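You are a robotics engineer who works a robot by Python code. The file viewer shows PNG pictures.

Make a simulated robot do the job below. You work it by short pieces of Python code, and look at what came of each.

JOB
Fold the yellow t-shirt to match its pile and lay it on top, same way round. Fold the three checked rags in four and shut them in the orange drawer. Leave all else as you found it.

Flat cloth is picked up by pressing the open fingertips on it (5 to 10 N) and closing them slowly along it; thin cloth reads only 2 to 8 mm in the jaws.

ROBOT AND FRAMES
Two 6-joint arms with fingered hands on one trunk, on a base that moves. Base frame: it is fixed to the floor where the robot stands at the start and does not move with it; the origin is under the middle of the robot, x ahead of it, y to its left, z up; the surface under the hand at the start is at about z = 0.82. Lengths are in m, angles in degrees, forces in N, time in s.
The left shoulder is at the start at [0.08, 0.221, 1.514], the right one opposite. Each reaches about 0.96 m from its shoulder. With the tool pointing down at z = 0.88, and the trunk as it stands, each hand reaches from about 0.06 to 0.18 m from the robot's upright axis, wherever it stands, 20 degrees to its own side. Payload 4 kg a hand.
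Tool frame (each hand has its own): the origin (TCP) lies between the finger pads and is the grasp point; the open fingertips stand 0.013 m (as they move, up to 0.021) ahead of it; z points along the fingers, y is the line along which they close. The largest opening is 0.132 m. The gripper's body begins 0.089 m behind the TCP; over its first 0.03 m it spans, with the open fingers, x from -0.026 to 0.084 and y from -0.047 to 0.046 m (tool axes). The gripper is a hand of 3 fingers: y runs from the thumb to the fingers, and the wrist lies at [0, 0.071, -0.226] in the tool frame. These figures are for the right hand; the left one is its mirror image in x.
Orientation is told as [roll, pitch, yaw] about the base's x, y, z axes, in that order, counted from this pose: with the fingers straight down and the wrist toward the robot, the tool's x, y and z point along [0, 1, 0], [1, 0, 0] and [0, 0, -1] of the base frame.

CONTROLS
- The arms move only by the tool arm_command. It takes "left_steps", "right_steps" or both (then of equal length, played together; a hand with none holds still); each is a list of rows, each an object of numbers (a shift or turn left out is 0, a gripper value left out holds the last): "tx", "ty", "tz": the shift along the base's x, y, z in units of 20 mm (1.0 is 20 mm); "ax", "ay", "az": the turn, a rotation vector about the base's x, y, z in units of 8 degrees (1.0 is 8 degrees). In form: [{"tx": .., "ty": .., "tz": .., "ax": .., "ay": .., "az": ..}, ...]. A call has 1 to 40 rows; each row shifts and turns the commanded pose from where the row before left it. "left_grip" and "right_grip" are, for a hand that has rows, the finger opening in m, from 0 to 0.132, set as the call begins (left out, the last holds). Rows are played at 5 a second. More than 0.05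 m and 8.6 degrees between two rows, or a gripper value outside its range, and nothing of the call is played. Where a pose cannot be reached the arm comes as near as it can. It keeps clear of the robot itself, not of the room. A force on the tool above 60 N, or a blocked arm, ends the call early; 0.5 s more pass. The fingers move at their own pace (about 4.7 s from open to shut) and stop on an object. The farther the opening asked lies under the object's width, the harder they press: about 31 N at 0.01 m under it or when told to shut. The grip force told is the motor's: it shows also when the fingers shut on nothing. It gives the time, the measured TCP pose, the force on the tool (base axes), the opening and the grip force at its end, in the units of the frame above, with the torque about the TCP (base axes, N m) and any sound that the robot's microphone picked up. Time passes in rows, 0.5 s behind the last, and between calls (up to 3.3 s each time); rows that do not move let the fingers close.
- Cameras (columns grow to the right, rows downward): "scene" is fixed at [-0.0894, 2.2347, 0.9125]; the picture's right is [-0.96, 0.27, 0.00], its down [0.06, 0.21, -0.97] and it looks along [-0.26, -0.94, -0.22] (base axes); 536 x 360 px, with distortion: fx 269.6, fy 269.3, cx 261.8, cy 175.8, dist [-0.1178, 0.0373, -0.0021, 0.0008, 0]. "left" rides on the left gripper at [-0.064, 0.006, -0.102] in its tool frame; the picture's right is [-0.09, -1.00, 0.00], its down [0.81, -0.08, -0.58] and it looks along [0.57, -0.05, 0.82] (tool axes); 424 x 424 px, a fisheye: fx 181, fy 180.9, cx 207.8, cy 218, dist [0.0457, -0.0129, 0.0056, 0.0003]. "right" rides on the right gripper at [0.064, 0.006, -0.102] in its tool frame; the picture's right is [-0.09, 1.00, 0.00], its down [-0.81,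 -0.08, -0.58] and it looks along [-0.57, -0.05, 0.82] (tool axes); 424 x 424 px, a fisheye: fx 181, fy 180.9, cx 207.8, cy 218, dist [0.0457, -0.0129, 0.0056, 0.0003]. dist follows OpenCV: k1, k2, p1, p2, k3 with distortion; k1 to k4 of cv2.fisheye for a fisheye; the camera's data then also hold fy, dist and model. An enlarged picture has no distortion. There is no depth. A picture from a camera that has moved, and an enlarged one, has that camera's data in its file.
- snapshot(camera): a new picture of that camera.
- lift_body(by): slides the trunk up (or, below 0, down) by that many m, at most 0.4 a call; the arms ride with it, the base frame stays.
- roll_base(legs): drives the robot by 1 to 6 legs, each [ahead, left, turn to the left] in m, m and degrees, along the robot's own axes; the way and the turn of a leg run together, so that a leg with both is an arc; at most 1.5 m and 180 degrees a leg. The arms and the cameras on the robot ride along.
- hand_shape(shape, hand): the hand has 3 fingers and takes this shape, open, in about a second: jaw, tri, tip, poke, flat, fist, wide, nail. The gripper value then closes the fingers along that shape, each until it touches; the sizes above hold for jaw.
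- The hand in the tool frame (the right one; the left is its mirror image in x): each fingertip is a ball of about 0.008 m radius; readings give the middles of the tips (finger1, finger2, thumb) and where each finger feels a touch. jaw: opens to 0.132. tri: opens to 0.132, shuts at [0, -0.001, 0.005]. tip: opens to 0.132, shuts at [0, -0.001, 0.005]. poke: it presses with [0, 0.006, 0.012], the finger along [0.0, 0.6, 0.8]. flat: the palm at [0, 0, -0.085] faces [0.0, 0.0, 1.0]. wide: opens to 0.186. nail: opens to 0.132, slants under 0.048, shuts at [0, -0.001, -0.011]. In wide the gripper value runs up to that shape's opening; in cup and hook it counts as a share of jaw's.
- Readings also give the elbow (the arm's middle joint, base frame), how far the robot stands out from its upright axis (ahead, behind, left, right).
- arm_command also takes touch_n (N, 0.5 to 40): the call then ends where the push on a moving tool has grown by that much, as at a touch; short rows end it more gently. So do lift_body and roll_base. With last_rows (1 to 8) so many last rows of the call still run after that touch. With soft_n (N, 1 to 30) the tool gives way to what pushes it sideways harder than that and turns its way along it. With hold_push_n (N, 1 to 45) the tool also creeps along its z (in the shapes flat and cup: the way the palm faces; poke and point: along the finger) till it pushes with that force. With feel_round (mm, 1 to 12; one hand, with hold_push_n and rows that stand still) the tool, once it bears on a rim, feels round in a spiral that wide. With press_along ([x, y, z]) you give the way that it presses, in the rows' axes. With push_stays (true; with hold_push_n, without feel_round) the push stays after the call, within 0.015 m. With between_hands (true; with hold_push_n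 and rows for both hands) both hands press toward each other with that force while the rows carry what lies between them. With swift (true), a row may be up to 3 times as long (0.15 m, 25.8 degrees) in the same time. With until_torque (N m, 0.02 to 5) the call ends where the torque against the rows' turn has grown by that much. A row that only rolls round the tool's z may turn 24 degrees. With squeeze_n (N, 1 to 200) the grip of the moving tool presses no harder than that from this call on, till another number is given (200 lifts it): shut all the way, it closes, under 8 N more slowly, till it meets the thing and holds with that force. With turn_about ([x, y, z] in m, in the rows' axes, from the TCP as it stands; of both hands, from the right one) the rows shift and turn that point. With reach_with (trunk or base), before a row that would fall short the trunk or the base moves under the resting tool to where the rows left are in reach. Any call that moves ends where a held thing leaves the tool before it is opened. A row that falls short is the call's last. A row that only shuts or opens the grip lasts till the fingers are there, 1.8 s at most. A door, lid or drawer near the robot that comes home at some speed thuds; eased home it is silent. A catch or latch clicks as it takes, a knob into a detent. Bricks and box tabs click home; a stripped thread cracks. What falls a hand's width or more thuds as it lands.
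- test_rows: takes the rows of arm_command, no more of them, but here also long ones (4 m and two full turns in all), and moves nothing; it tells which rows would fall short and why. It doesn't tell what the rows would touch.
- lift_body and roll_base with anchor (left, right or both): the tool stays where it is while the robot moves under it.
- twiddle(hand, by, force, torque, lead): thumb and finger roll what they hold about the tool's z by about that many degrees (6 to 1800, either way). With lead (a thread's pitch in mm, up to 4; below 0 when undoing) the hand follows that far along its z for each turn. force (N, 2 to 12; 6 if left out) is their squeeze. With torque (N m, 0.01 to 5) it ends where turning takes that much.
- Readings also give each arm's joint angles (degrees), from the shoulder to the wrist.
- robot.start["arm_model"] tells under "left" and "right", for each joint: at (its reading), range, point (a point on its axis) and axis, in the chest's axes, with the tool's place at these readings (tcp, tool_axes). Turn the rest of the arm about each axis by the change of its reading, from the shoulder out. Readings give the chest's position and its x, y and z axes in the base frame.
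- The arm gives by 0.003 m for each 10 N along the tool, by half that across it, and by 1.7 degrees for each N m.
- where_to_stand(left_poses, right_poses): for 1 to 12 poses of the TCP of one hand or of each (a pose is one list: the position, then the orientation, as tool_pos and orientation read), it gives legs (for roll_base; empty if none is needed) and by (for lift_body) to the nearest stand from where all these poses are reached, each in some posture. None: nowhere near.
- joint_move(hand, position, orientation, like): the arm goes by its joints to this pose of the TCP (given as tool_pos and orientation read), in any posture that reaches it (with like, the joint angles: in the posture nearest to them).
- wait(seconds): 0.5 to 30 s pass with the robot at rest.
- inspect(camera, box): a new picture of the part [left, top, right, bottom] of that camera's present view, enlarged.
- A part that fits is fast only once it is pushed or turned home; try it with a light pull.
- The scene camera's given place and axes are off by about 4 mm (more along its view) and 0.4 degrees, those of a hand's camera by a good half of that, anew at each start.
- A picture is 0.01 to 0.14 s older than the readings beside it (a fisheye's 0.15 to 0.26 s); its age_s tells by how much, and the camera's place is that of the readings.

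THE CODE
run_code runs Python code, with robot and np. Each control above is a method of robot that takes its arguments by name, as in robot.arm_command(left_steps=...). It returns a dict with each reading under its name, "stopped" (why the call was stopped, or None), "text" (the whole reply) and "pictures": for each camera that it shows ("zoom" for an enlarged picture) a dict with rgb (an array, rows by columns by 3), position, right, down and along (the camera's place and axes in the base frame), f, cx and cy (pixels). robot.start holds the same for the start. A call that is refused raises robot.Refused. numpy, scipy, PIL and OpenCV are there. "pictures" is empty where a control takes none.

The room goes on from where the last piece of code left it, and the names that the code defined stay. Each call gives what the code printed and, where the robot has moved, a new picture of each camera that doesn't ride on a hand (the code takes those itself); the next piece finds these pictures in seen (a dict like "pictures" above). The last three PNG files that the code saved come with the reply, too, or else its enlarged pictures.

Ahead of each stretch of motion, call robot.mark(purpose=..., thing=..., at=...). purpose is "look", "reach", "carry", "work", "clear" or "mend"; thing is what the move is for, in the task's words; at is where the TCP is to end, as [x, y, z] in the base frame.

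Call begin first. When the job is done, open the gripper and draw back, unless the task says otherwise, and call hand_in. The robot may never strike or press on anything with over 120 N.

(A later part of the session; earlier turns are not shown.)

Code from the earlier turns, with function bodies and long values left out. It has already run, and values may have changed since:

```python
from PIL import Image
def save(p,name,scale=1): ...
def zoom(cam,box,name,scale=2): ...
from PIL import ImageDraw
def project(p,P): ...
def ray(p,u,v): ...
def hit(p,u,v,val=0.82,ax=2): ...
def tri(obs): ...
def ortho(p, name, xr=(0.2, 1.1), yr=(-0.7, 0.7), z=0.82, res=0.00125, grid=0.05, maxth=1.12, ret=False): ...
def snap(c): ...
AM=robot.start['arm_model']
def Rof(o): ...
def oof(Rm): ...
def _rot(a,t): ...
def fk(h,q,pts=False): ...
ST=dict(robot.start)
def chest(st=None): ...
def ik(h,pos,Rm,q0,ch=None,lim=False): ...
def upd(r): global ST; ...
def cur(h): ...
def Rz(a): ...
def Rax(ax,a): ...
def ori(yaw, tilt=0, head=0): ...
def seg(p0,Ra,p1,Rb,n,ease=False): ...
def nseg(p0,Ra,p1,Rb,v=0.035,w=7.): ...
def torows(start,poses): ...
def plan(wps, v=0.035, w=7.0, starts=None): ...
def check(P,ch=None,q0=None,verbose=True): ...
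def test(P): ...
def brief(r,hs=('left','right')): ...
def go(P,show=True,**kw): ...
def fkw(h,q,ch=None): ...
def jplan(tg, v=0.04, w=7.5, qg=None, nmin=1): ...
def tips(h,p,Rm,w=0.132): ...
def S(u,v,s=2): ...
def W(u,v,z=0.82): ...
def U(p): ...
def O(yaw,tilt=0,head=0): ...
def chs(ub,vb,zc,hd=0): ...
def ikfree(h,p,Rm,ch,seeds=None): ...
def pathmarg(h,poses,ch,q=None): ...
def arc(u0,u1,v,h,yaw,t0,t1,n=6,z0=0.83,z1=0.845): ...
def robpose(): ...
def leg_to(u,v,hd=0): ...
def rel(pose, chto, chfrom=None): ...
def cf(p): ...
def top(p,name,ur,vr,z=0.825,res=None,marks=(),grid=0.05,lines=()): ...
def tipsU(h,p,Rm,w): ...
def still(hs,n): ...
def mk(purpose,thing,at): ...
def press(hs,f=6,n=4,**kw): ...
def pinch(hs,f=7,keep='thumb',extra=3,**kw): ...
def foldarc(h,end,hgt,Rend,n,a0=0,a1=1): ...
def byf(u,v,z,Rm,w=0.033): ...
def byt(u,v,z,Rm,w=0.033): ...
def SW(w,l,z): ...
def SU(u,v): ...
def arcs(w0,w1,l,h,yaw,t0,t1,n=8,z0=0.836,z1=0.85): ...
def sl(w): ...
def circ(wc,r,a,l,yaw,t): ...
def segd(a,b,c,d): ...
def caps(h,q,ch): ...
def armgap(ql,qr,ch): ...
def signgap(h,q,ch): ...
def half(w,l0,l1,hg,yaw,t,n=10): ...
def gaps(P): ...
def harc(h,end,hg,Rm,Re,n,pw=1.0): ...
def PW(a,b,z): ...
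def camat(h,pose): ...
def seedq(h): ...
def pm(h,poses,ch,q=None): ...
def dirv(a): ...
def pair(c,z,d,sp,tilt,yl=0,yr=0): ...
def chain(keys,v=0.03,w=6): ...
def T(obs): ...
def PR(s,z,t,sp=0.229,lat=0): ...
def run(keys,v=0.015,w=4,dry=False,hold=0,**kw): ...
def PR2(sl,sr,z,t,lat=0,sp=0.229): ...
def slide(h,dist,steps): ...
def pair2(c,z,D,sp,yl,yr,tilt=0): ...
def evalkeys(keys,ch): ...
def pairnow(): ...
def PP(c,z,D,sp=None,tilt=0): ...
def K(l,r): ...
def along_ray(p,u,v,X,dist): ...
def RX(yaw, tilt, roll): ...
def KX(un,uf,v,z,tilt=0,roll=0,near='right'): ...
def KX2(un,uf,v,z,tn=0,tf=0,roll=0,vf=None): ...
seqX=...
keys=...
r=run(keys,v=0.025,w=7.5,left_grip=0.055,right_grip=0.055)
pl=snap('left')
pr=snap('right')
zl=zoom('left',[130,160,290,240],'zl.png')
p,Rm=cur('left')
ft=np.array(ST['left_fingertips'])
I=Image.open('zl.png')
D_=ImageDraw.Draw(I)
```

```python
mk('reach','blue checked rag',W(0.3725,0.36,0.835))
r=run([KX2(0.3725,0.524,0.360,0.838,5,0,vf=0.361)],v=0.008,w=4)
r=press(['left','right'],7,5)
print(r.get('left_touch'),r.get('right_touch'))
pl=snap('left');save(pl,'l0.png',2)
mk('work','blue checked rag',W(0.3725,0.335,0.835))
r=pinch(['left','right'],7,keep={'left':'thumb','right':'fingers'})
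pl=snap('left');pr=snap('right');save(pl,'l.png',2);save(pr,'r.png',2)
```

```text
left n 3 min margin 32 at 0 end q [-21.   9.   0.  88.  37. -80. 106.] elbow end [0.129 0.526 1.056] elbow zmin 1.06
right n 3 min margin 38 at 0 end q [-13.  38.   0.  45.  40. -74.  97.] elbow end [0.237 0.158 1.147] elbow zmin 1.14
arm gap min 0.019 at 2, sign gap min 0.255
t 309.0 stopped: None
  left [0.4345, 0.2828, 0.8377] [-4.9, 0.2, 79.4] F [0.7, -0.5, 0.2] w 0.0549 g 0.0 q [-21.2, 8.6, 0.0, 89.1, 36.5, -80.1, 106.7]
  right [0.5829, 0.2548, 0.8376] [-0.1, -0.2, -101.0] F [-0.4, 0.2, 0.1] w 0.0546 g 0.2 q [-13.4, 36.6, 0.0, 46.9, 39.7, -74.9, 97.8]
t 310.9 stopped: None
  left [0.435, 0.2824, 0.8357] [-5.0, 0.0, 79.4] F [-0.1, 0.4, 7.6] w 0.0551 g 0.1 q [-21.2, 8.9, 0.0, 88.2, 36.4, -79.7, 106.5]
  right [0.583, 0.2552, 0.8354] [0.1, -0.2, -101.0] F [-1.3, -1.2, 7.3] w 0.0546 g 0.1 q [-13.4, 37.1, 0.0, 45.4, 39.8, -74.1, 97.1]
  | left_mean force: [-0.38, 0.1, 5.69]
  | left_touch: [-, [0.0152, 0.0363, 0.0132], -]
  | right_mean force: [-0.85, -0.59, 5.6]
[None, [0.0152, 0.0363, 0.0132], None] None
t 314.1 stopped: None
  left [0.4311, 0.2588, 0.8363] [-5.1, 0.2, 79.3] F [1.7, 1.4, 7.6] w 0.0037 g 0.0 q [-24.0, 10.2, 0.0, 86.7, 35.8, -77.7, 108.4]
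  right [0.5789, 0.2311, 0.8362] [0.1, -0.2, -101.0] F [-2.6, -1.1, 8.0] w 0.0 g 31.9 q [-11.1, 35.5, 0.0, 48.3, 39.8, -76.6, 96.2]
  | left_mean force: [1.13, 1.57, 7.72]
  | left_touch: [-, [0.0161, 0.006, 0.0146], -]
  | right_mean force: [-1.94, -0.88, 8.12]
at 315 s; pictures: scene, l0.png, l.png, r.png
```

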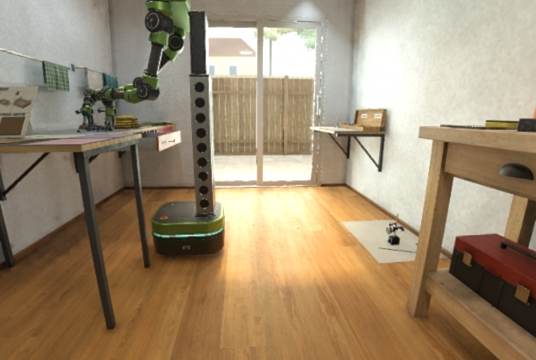

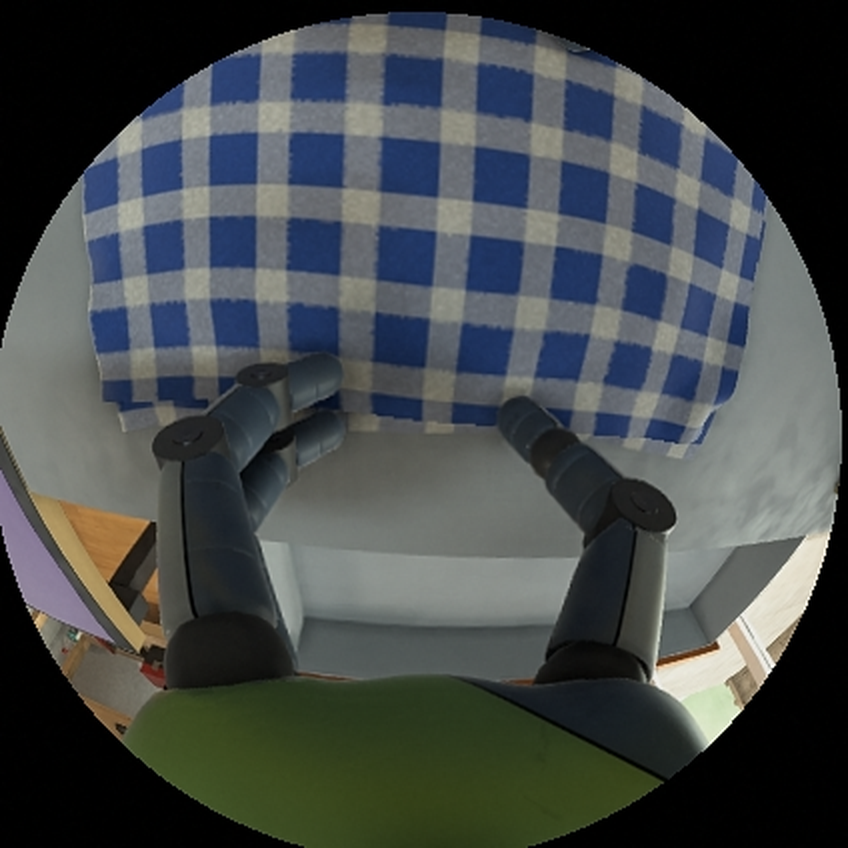

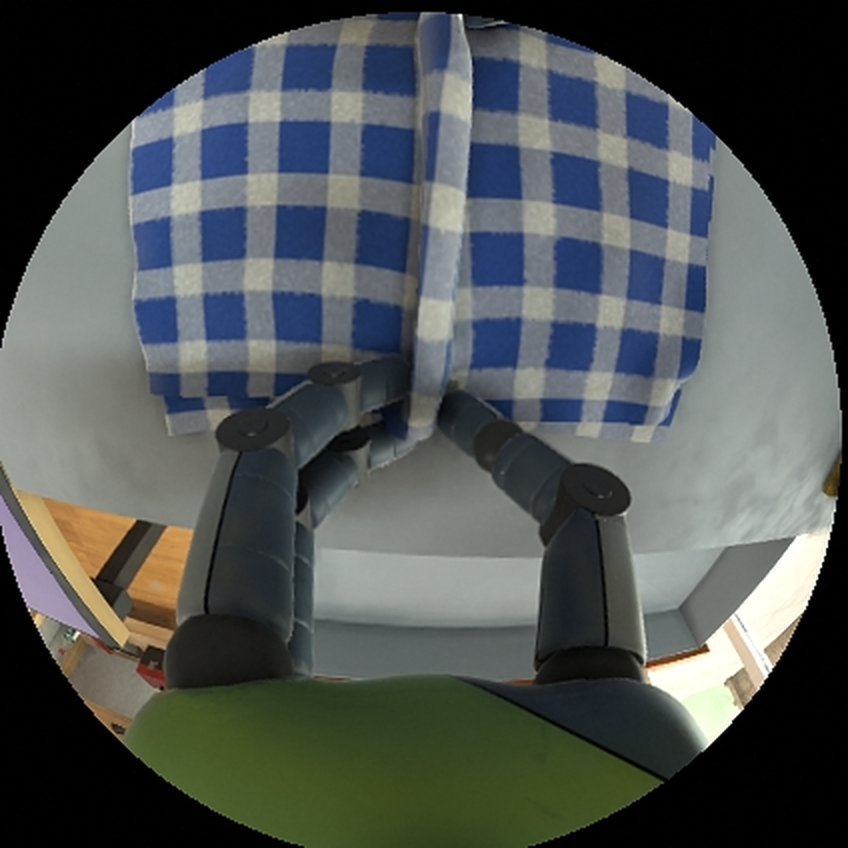

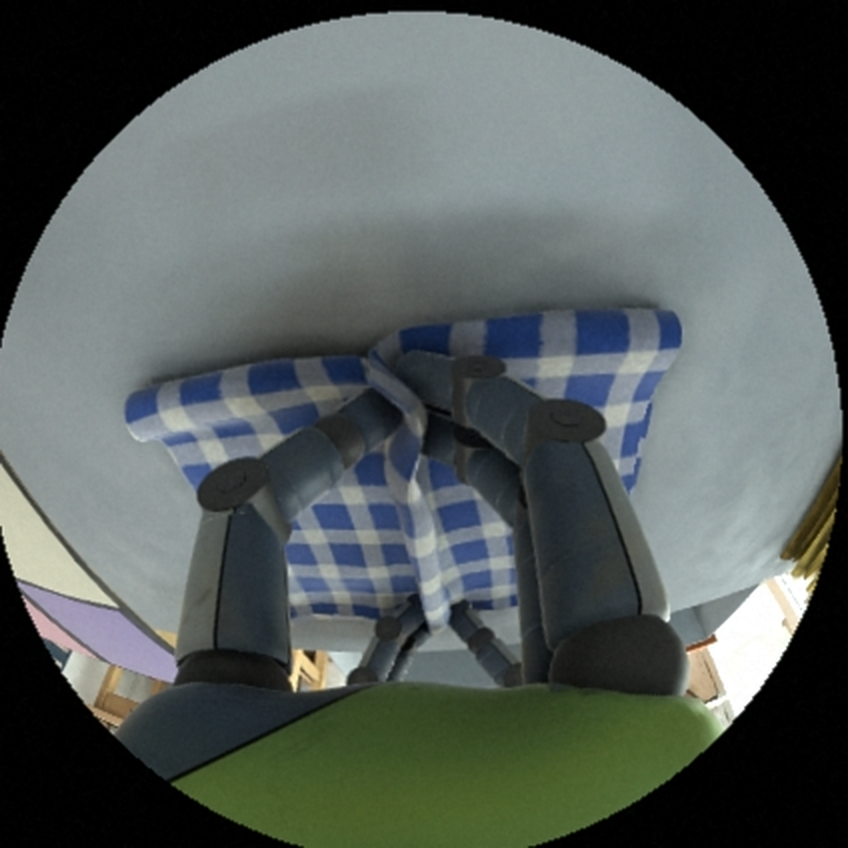

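```python
r=upd(robot.arm_command(**still(['left','right'],3),left_grip=0.0,right_grip=0.0));brief(r)
zl=zoom('left',[160,160,270,240],'zl.png')
print([U(cur(h)[0]) for h in('left','right')])
```

```text
t 315.7 stopped: None
  left [0.4312, 0.2589, 0.8359] [-5.2, 0.2, 79.4] F [3.7, 0.5, 5.9] w 0.0027 g 31.1 q [-24.0, 10.2, 0.0, 86.6, 35.8, -77.6, 108.4]
  right [0.5783, 0.2313, 0.8362] [0.1, -0.2, -100.9] F [-3.6, -0.7, 8.5] w 0.0003 g 31.1 q [-11.1, 35.4, 0.0, 48.6, 39.8, -76.7, 96.2]
  | left_mean force: [3.71, 0.55, 5.83]
  | right_mean force: [-3.55, -0.83, 8.32]
[array([0.374, 0.336, 0.836]), array([0.524, 0.336, 0.836])]
at 316 s; pictures: scene, zl.png
```

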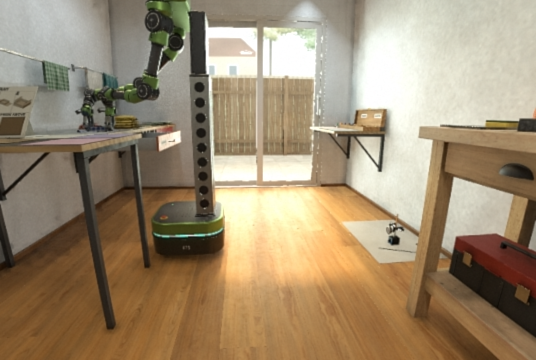

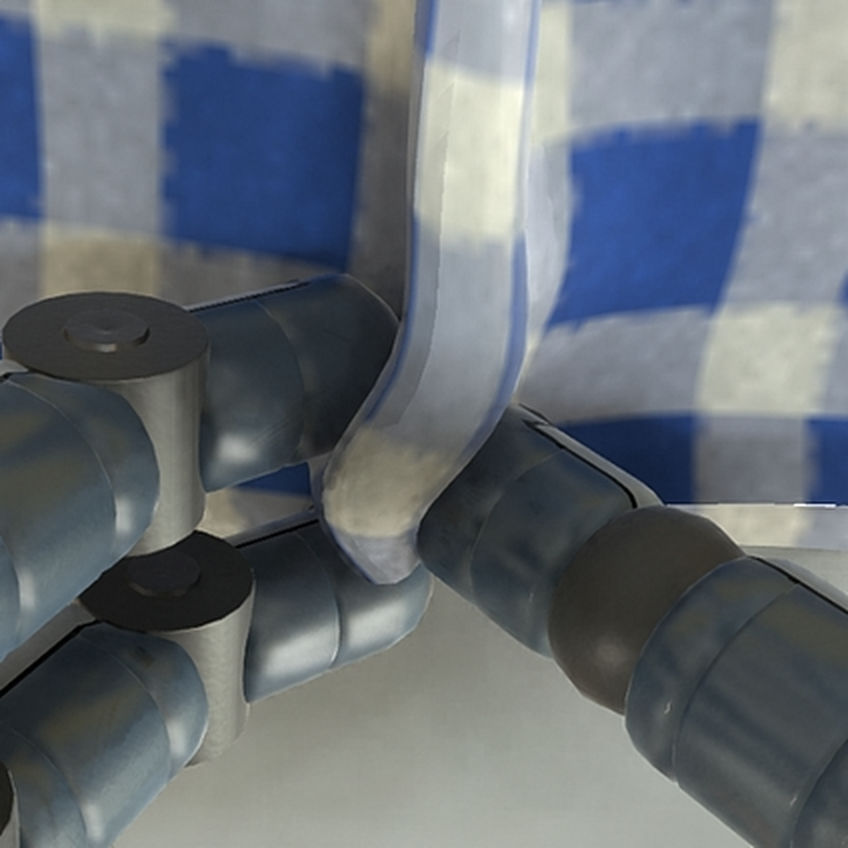

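```python
mk('work','blue checked rag',W(0.372,0.33,0.975))
r=run([KX2(0.376,0.521,0.336,0.85,5,0),KX2(0.374,0.519,0.332,0.92,9,5),KX2(0.366,0.511,0.325,0.975,14,11)],v=0.016,w=4,hold=2)
pl=snap('left');pr=snap('right');save(pl,'l.png',2);save(pr,'r.png',2)
zs=zoom('scene',[70,90,140,145],'zs.png')
```

```text
left n 12 min margin 25 at 9 end q [-27.  10.   0. 110.  30. -89. 118.] elbow end [0.125 0.515 1.058] elbow zmin 1.06
right n 12 min margin 24 at 9 end q [-11.  26.   0.  86.  36. -91. 107.] elbow end [0.177 0.146 1.102] elbow zmin 1.10
arm gap min 0.011 at 5, sign gap min 0.268
t 318.5 stopped: None
  left [0.4204, 0.2501, 0.9721] [-13.5, 0.1, 79.2] F [1.6, -0.4, -0.5] w 0.0024 g 31.2 q [-27.6, 9.2, 0.0, 110.5, 30.3, -89.2, 118.5]
  right [0.5626, 0.2223, 0.9708] [10.9, 0.1, -100.7] F [-1.9, 0.5, -0.2] w 0.0 g 31.1 q [-11.1, 25.4, 0.0, 87.1, 36.5, -91.2, 106.9]
  | left_mean force: [1.46, -0.13, -0.52]
  | right_mean force: [-1.89, 0.15, 0.08]
at 320 s; pictures: scene, l.png, r.png, zs.png
```

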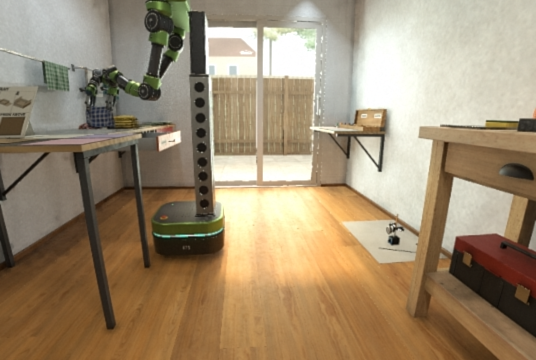

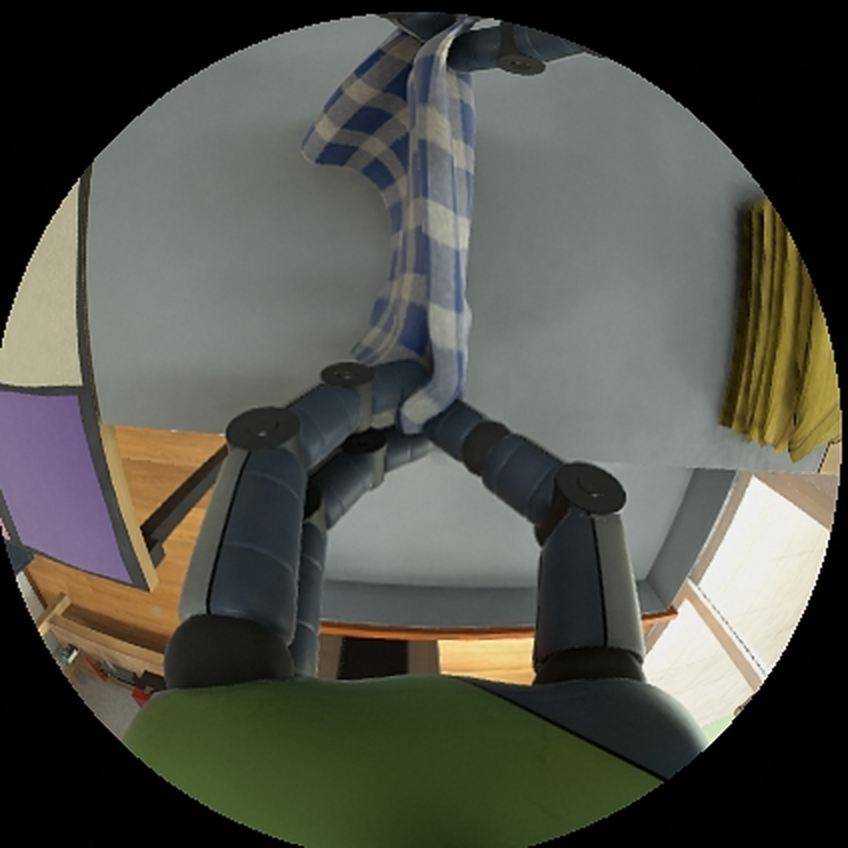

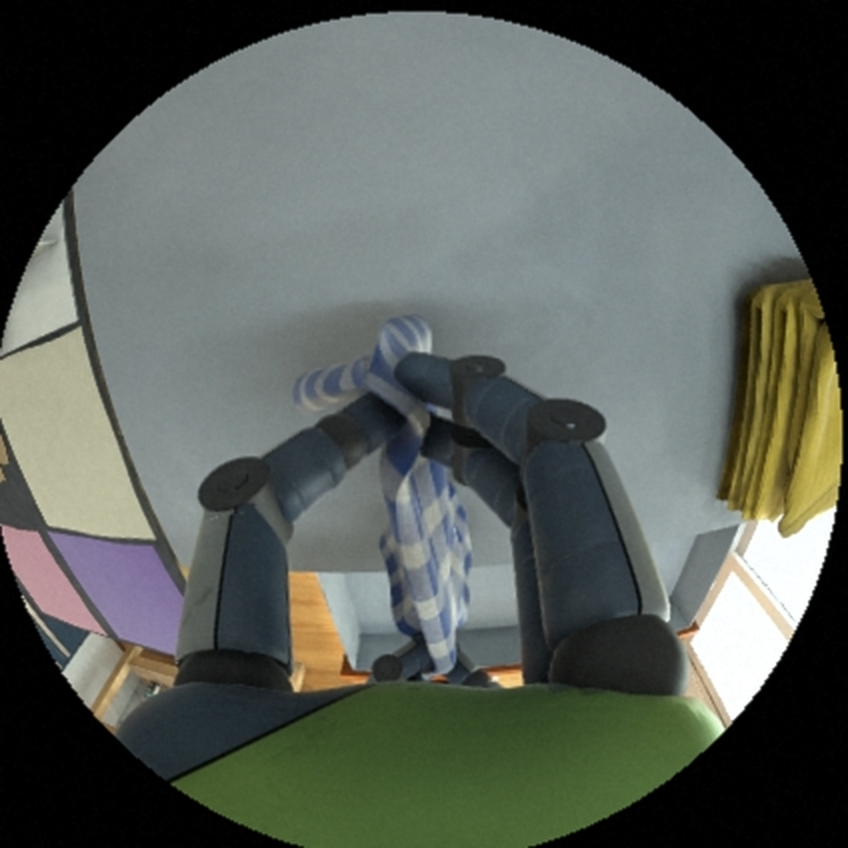

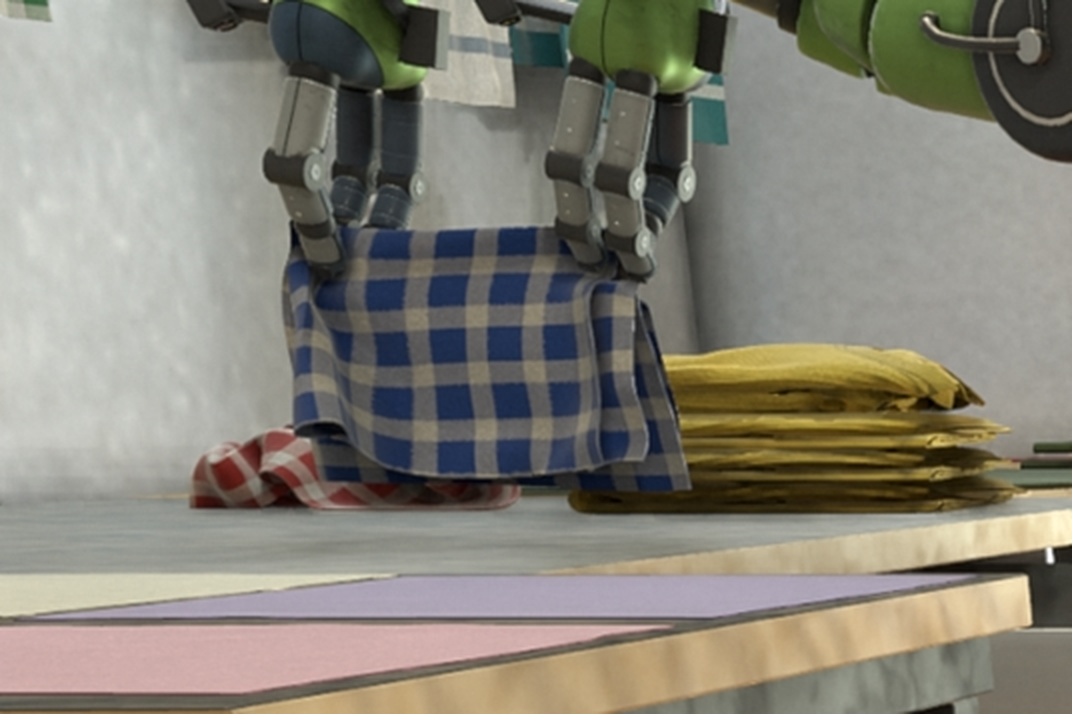

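```python
def drawerkeys(v0,sg,un=0.09,spc=0.145,roll=35,tn=24,tf=22,zt=0.965):
    uf=un+spc
    return [KX2(un+0.06,uf+0.06,v0,zt,tn-2,tf-2),KX2(un,uf,v0-sg*0.01,0.93,tn,tf),KX2(un,uf,v0-sg*0.005,0.83,tn,tf),KX2(un,uf,v0+sg*0.02,0.812,tn,tf,sg*roll*0.2),
            KX2(un,uf,v0+sg*0.07,0.78,tn,tf,sg*roll*0.65),KX2(un,uf,v0+sg*0.115,0.75,tn,tf,sg*roll)]
now={h:cur(h) for h in('left','right')}
for v0 in(0.44,0.40,0.36,0.30,0.26):
    for roll in (25,35):
        m=evalkeys([now]+drawerkeys(v0,-1,roll=roll),chest())
        print(v0,roll,m[:2],m[2]['left'][1][-1].round(0),m[2]['right'][1][-1].round(0))
print(AM['left']['range'])
```

```text
0.44 25 ([1, 24], np.float64(0.014)) [-79. -14.   0.  97. -16. -62. 159.] [-10. -22.   0.  93.  76. -56.  59.]
0.44 35 ([1, 24], np.float64(0.014)) [-81.  -9.   0.  91. -17. -72. 158.] [ -2. -21.   0.  86.  87. -65.  50.]
0.4 25 ([3, 22], np.float64(0.014)) [-81.  -9.   0.  92. -16. -63. 160.] [  2. -23.   0.  93.  74. -66.  56.]
0.4 35 ([3, 22], np.float64(-0.003)) [-82.  -3.   0.  85. -17. -72. 159.] [  9. -21.   0.  86.  83. -76.  49.]
0.36 25 ([5, 18], np.float64(-0.003)) [-82.  -3.   0.  86. -17. -64. 162.] [ 13. -23.   0.  93.  71. -77.  53.]
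0.36 35 ([5, 18], np.float64(-0.034)) [-83.   3.   0.  78. -18. -72. 160.] [ 20. -20.   0.  86.  78. -86.  48.]
0.3 25 ([8, 14], np.float64(-0.046)) [-84.   7.   0.  75. -17. -63. 164.] [ 29. -20.   0.  91.  67. -91.  48.]
0.3 35 ([9, 14], np.float64(-0.07)) [-84.  13.   0.  65. -18. -69. 162.] [ 34. -16.   0.  83.  73. -99.  46.]
0.26 25 ([6, 12], np.float64(-0.067)) [-84.  14.   0.  66. -18. -61. 165.] [ 37. -17.   0.  89.  64. -98.  46.]
0.26 35 ([7, 9], np.float64(-0.082)) [-85.  21.   0.  54. -19. -66. 164.] [  42.  -13.    0.   80.   69. -105.   44.]
[[-107.0, 107.0], [-66.0, 124.0], [0.0, 0.0], [2.0, 147.0], [-164.0, 164.0], [-115.0, 115.0], [-172.0, 172.0]]
at 320 s; pictures: none, as the robot has not moved
```

```python
c0=chest()
def ride(ch): return {h:(ch[0]+ch[1]@c0[1].T@(cur(h)[0]-c0[0]),ch[1]@c0[1].T@cur(h)[1]) for h in('left','right')}
for ub in(-0.13,-0.2,-0.27,-0.33):
  for vb in (0.35,0.30,0.25):
    ch=chs(ub,vb,1.42,2)
    m=evalkeys([ride(ch)]+drawerkeys(0.39,-1,roll=35)[1:],ch)
    print(ub,vb,m[:2],m[2]['left'][1][-1].round(0),m[2]['right'][1][-1].round(0))
```

```text
-0.13 0.35 ([5, 21], np.float64(0.013)) [-83.  -2.   0.  84. -17. -72. 160.] [ 12. -21.   0.  87.  81. -78.  49.]
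-0.13 0.3 ([2, 24], np.float64(0.014)) [-82.  -9.   0.  91. -17. -72. 159.] [ -3. -21.   0.  87.  87. -65.  50.]
-0.13 0.25 ([2, 25], np.float64(0.014)) [-80. -16.   0.  97. -17. -71. 157.] [-17. -20.   0.  86.  93. -52.  51.]
-0.2 0.35 ([8, 25], np.float64(0.008)) [-73.   1.   0.  80. -15. -69. 150.] [  9. -11.   0.  79.  82. -76.  52.]
-0.2 0.3 ([6, 25], np.float64(0.014)) [-70.  -6.   0.  88. -15. -69. 147.] [ -2. -12.   0.  79.  86. -66.  53.]
-0.2 0.25 ([5, 25], np.float64(0.014)) [-66. -13.   0.  95. -14. -67. 143.] [-12. -11.   0.  78.  89. -57.  53.]
-0.27 0.35 ([14, 26], np.float64(0.003)) [-63.   6.   0.  75. -13. -66. 140.] [  8.  -1.   0.  69.  82. -75.  52.]
-0.27 0.3 ([12, 26], np.float64(0.011)) [-59.  -1.   0.  83. -12. -66. 136.] [ -1.  -1.   0.  69.  85. -67.  53.]
-0.27 0.25 ([12, 26], np.float64(0.014)) [-55.  -7.   0.  89. -11. -65. 131.] [ -9.  -0.   0.  68.  88. -59.  53.]
-0.33 0.35 ([21, 27], np.float64(0.001)) [-56.  11.   0.  68. -11. -63. 133.] [  7.   9.   0.  56.  83. -74.  50.]
-0.33 0.3 ([19, 27], np.float64(0.014)) [-52.   5.   0.  76. -10. -64. 128.] [ -0.   9.   0.  56.  86. -67.  50.]
-0.33 0.25 ([19, 27], np.float64(0.014)) [-47.  -1.   0.  83.  -8. -64. 123.] [ -8.  10.   0.  55.  89. -61.  50.]
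at 320 s; pictures: none, as the robot has not moved
```

```python
dk=drawerkeys(0.39,-1,roll=35,un=0.092,spc=0.143)
mk('carry','blue checked rag',W(0.092,0.395,0.835))
keys=[KX2(0.12,0.263,0.392,0.952,23,21),KX2(0.092,0.235,0.398,0.91,24,22),KX2(0.092,0.235,0.397,0.835,24,22)]
r=run(keys,v=0.022,w=4,hold=1)
pl=snap('left');pr=snap('right');save(pl,'l.png',2);save(pr,'r.png',2)
zs=zoom('scene',[120,90,190,145],'zs.png')
```

```text
left n 20 min margin 3 at 11 end q [-60. -40.   0. 125.   7. -39. 136.] elbow end [-0.031  0.774  1.111] elbow zmin 1.04
right n 20 min margin 21 at 11 end q [-42. -16.   0. 111.  18. -54. 121.] elbow end [-0.077  0.101  1.049] elbow zmin 1.04
arm gap min 0.013 at 0, sign gap min 0.311
t 324.4 stopped: None
  left [0.1653, 0.3723, 0.8348] [-24.3, -0.3, 78.9] F [1.6, -0.5, -0.4] w 0.0024 g 30.9 q [-62.0, -40.2, 0.0, 125.0, 4.5, -39.6, 138.3]
  right [0.3053, 0.3455, 0.8357] [22.0, -0.1, -101.0] F [-2.2, -0.3, 1.9] w 0.0002 g 31.1 q [-42.5, -16.2, 0.0, 111.8, 18.3, -54.3, 121.5]
at 326 s; pictures: scene, l.png, r.png, zs.png
```

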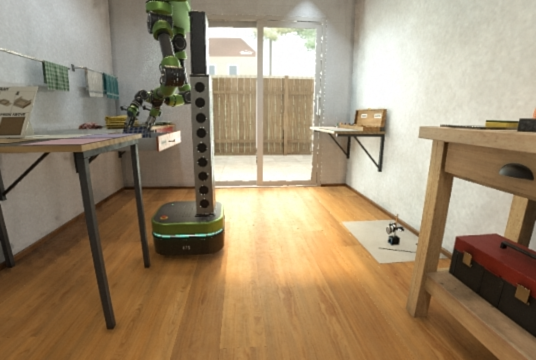

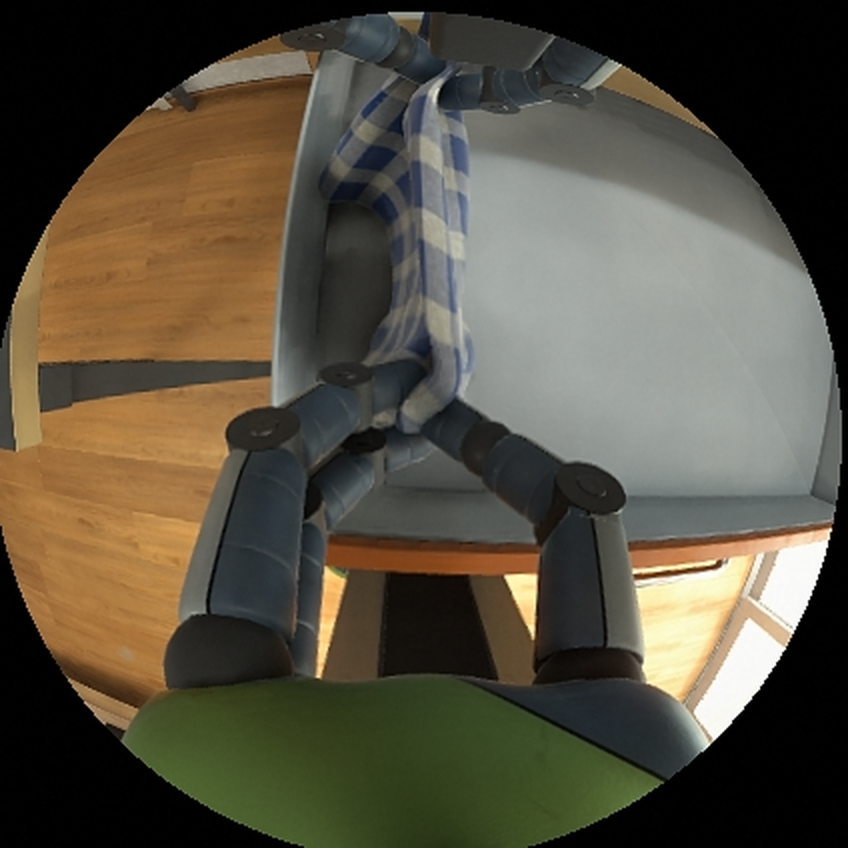

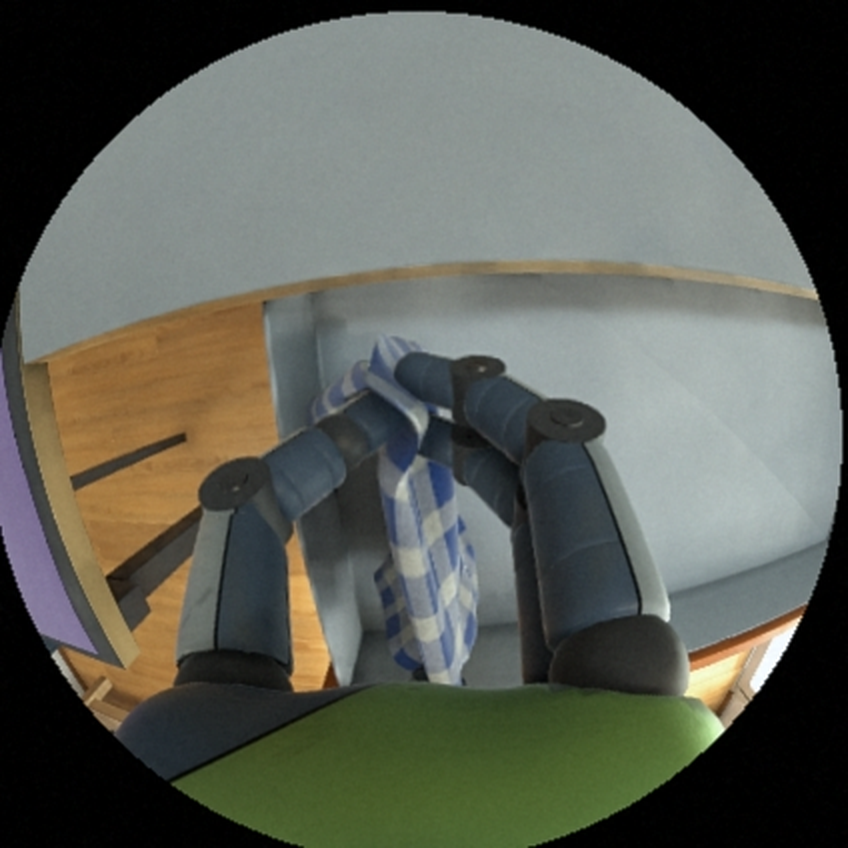

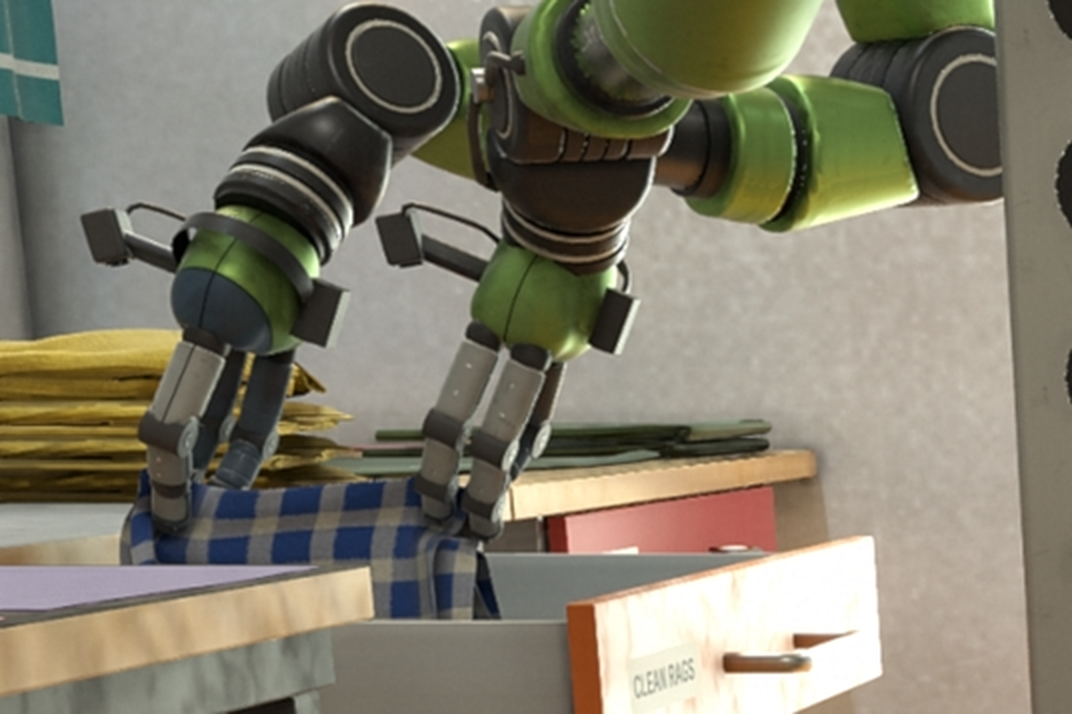

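```python
mk('carry','blue checked rag',W(0.095,0.272,0.75))
un,uf=0.095,0.238
keys=[KX2(un,uf,0.391,0.822,23,22,-2),KX2(un,uf,0.368,0.807,23,22,-9),KX2(un,uf,0.32,0.777,22,22,-23),KX2(un,uf,0.272,0.75,22,22,-35)]
r=run(keys,v=0.012,w=4,hold=1)
pl=snap('left');pr=snap('right');save(pl,'l.png',2);save(pr,'r.png',2)
zs=zoom('scene',[120,100,190,150],'zs.png')
```

```text
left n 16 min margin 13 at 14 end q [-80.  -0.   0.  82. -15. -72. 158.] elbow end [0.044 0.538 1.046] elbow zmin 1.04
right n 16 min margin 35 at 14 end q [ 13. -20.   0.  86.  81. -79.  49.] elbow end [-0.108  0.171  1.054] elbow zmin 1.05
arm gap min -0.017 at 14, sign gap min 0.430
t 329.5 stopped: None
  left [0.145, 0.2489, 0.7498] [-22.1, -34.8, 79.2] F [2.0, -0.5, -0.5] w 0.0019 g 31.1 q [-80.7, -0.2, 0.0, 82.6, -15.7, -72.4, 158.5]
  right [0.2854, 0.2223, 0.7495] [22.2, 35.3, -100.9] F [-1.2, -0.6, 1.5] w 0.0 g 30.9 q [13.0, -20.0, 0.0, 85.7, 81.6, -79.4, 48.7]
at 330 s; pictures: scene, l.png, r.png, zs.png
```

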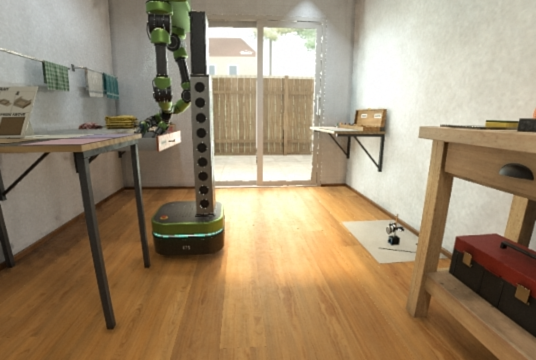

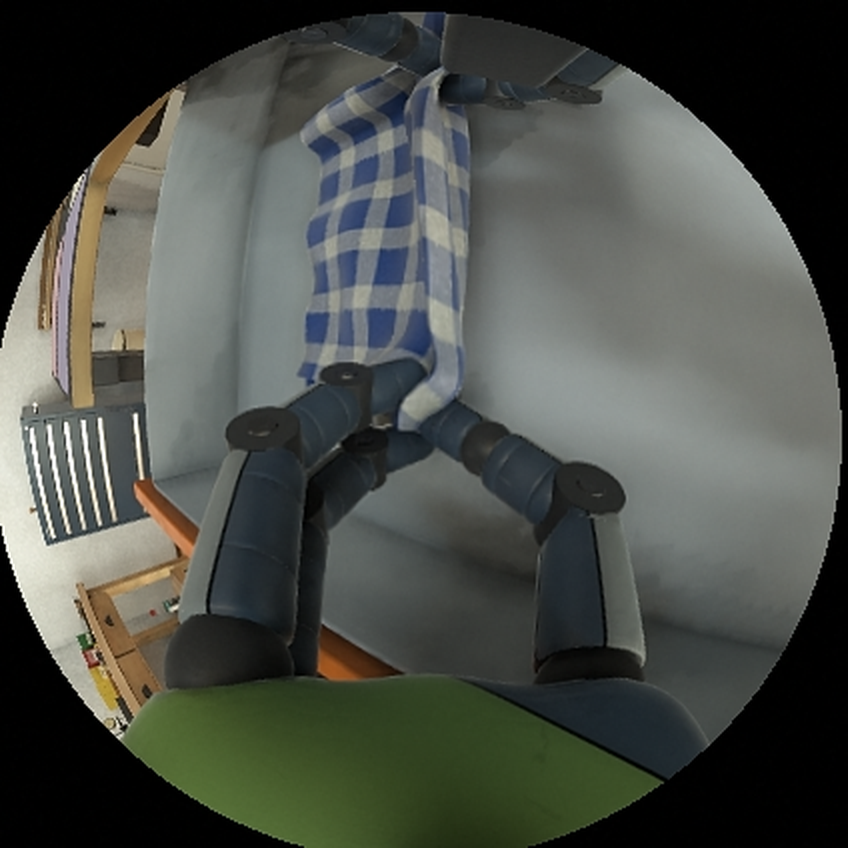

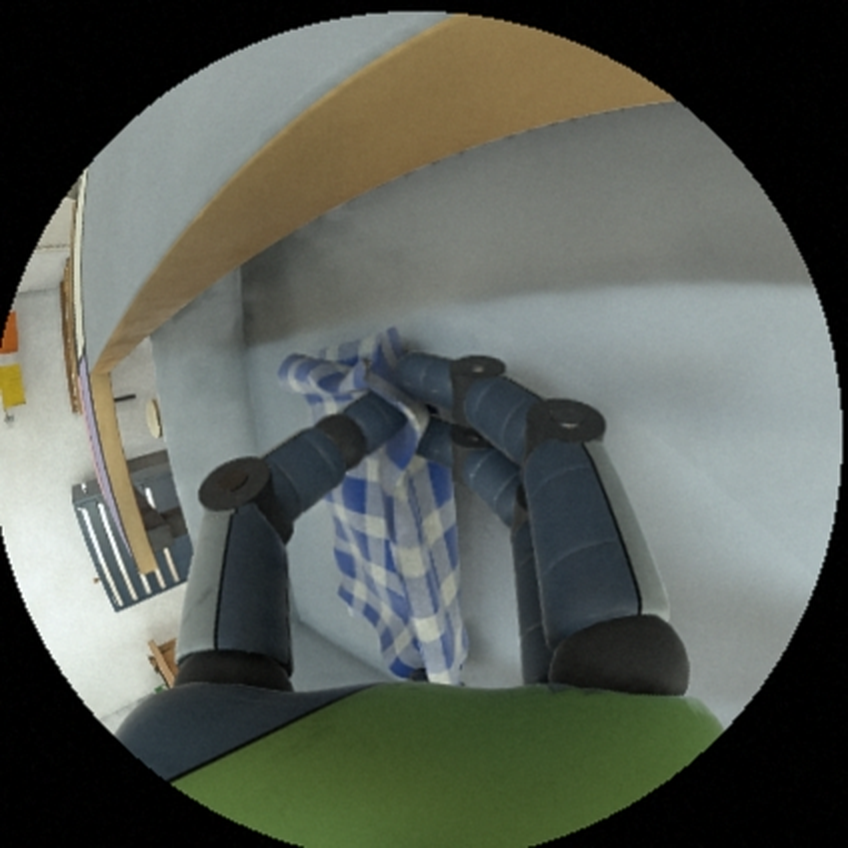

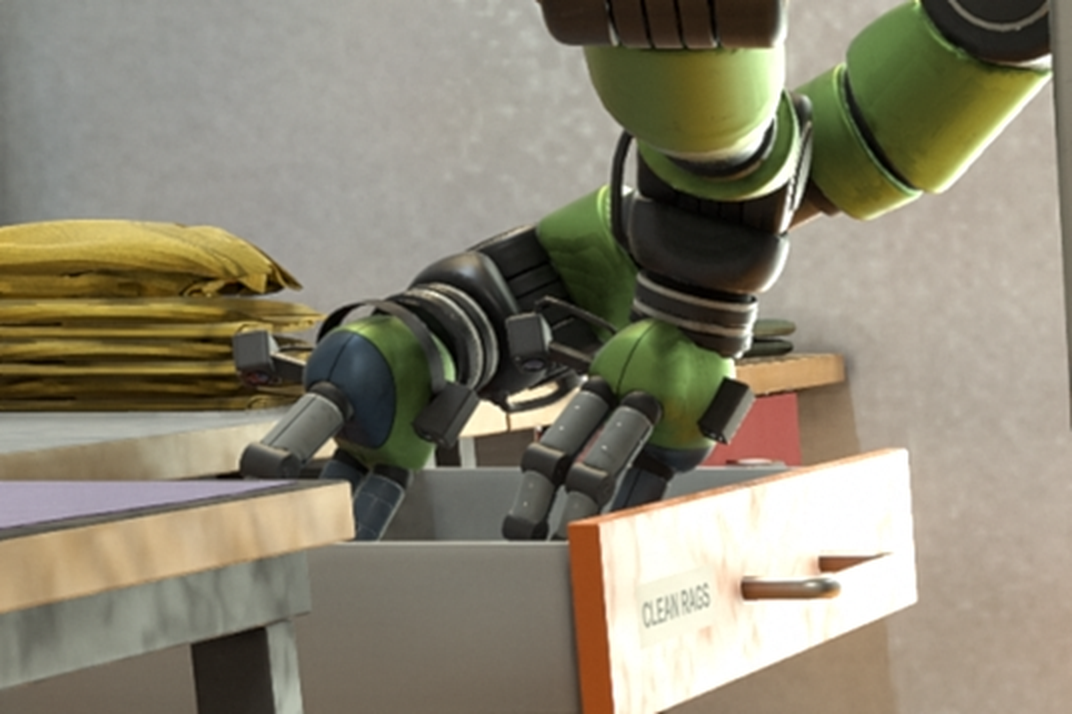

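```python
def run(keys,v=0.015,w=4,dry=False,hold=0,gmin=0.0,**kw):
    P=plan({h:[k[h] for k in keys] for h in keys[0]},v=v,w=w)
    for h in P: P[h]+=[P[h][-1]]*hold
    check(P);g=gaps2(P)
    n=len(next(iter(P.values())))
    t=robot.test_rows(**{h+'_steps':torows(cur(h),P[h][:40]) for h in P})['text']
    if dry or g<gmin or not t.startswith('every'): print('NOT RUN',g,t[:400]);return None
    r=go({h:P[h][:40] for h in P},**kw)
    if n>40 and not r['stopped']: r=go({h:P[h][40:] for h in P})
    return r
def gaps2(P):
    ch=chest();q={h:np.array(ST[h+'_joint angles'],float) for h in('left','right')};o=[]
    for i in range(len(next(iter(P.values())))):
        for h in P: q[h],_,_=ik(h,*P[h][i],q[h],ch)
        o.append((armgap(q['left'],q['right'],ch),min(signgap(h,q[h],ch) for h in P)))
    o=np.array(o);print('arm gap min %.3f at %d, sign gap min %.3f'%(o[:,0].min(),o[:,0].argmin(),o[:,1].min()));return o.min()
keys=[KX2(un,uf+0.004,0.259,0.757,21,20,-29),KX2(un,uf+0.006,0.252,0.785,21,19,-20),KX2(un+0.01,uf+0.02,0.275,0.87,21,19,-4)]
run(keys,v=0.015,w=4,dry=True)
ch=chest();ql=np.array(ST['left_joint angles']);qr=np.array(ST['right_joint angles'])
print(np.round([[segd(a,b,c,d_)-r1-r2 for c,d_,r2 in caps('right',qr,ch)] for a,b,r1 in caps('left',ql,ch)],3))
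```

```text
left n 11 min margin 13 at 0 end q [-72. -19.   0. 120.  -3. -61. 152.] elbow end [0.028 0.658 1.054] elbow zmin 1.04
right n 11 min margin 25 at 10 end q [-12. -21.   0. 121.  39. -73.  95.] elbow end [-0.126  0.131  1.057] elbow zmin 1.05
arm gap min -0.013 at 0, sign gap min 0.495
NOT RUN -0.013293370009903126 every row is in reach
left fingertips at the last pose, as now bent (base frame): [[0.17, 0.255, 0.87], [0.146, 0.254, 0.862], [0.155, 0.244, 0.869]]
right fingertips at the last pose, as now bent (base frame): [[0.318, 0.216, 0.869], [0.296, 0.221, 0.86], [0.309, 0.231, 0.867]]
[[ 0.287  0.297  0.4    0.373  0.359  0.372  0.421  0.371  0.415]
 [ 0.085 -0.001  0.098  0.115  0.144  0.142  0.195  0.183  0.244]
 [ 0.053 -0.018  0.07   0.087  0.112  0.114  0.168  0.152  0.216]
 [ 0.09   0.004  0.054  0.06   0.08   0.062  0.113  0.116  0.159]
 [ 0.208  0.06   0.049  0.061  0.079  0.059  0.104  0.112  0.152]
 [ 0.212  0.047  0.037  0.011  0.031  0.02   0.072  0.076  0.128]
 [ 0.244  0.11   0.104  0.078  0.079  0.064  0.106  0.097  0.114]
 [ 0.267  0.098  0.074  0.079  0.087  0.071  0.096  0.122  0.122]
 [ 0.318  0.155  0.126  0.088  0.088  0.072  0.095  0.103  0.1  ]]
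at 330 s; pictures: scene
```

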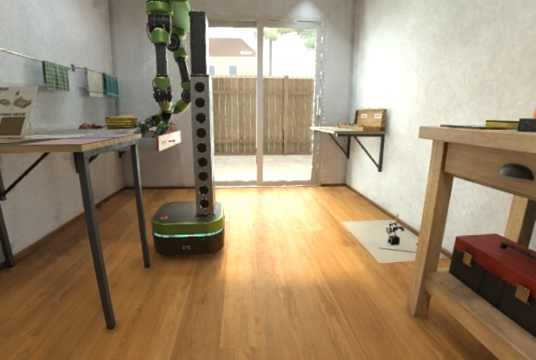

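```python
mk('clear','blue checked rag',W(un+0.01,0.275,0.87))
r=upd(robot.arm_command(**still(['left','right'],5),left_grip=0.028,right_grip=0.028));brief(r)
keys=[KX2(un,uf+0.004,0.261,0.757,20,20,-28),KX2(un,uf+0.006,0.255,0.785,20,19,-18),KX2(un+0.01,uf+0.02,0.285,0.88,21,19,-3)]
r=run(keys,v=0.015,w=4,gmin=-0.015)
pl=snap('left');pr=snap('right');save(pl,'l.png',2);save(pr,'r.png',2)
top(pl,'tl.png',(0.02,0.32),(0.18,0.48),z=0.712,grid=0.05)
```

```text
t 332.0 stopped: None
  left [0.1454, 0.2492, 0.7496] [-22.1, -34.8, 79.1] F [0.1, -0.4, -0.2] w 0.0294 g 0.1 q [-80.7, -0.3, 0.0, 82.6, -15.7, -72.3, 158.4]
  right [0.2862, 0.222, 0.749] [22.2, 35.3, -101.0] F [0.4, -1.1, 0.9] w 0.0282 g 0.1 q [13.0, -19.9, 0.0, 85.5, 81.6, -79.3, 48.7]
  | left_mean force: [0.35, -0.37, -0.33]
  | right_mean force: [0.07, -0.86, 1.37]
left n 12 min margin 14 at 0 end q [-70. -21.   0. 123.  -2. -61. 150.] elbow end [0.024 0.67  1.057] elbow zmin 1.04
right n 12 min margin 24 at 11 end q [-15. -21.   0. 122.  37. -73.  99.] elbow end [-0.121  0.126  1.056] elbow zmin 1.05
arm gap min -0.011 at 0, sign gap min 0.483
t 334.9 stopped: None
  left [0.1571, 0.2602, 0.8807] [-21.0, -3.2, 79.2] F [-0.3, -0.4, 0.0] w 0.0292 g 0.0 q [-71.4, -20.5, 0.0, 123.4, -2.9, -61.5, 151.6]
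  right [0.3074, 0.2317, 0.8804] [19.0, 3.0, -100.9] F [0.3, -0.3, 0.6] w 0.0281 g 0.0 q [-15.1, -21.3, 0.0, 123.1, 37.0, -73.2, 98.9]
at 335 s; pictures: scene, l.png, r.png, tl.png
```

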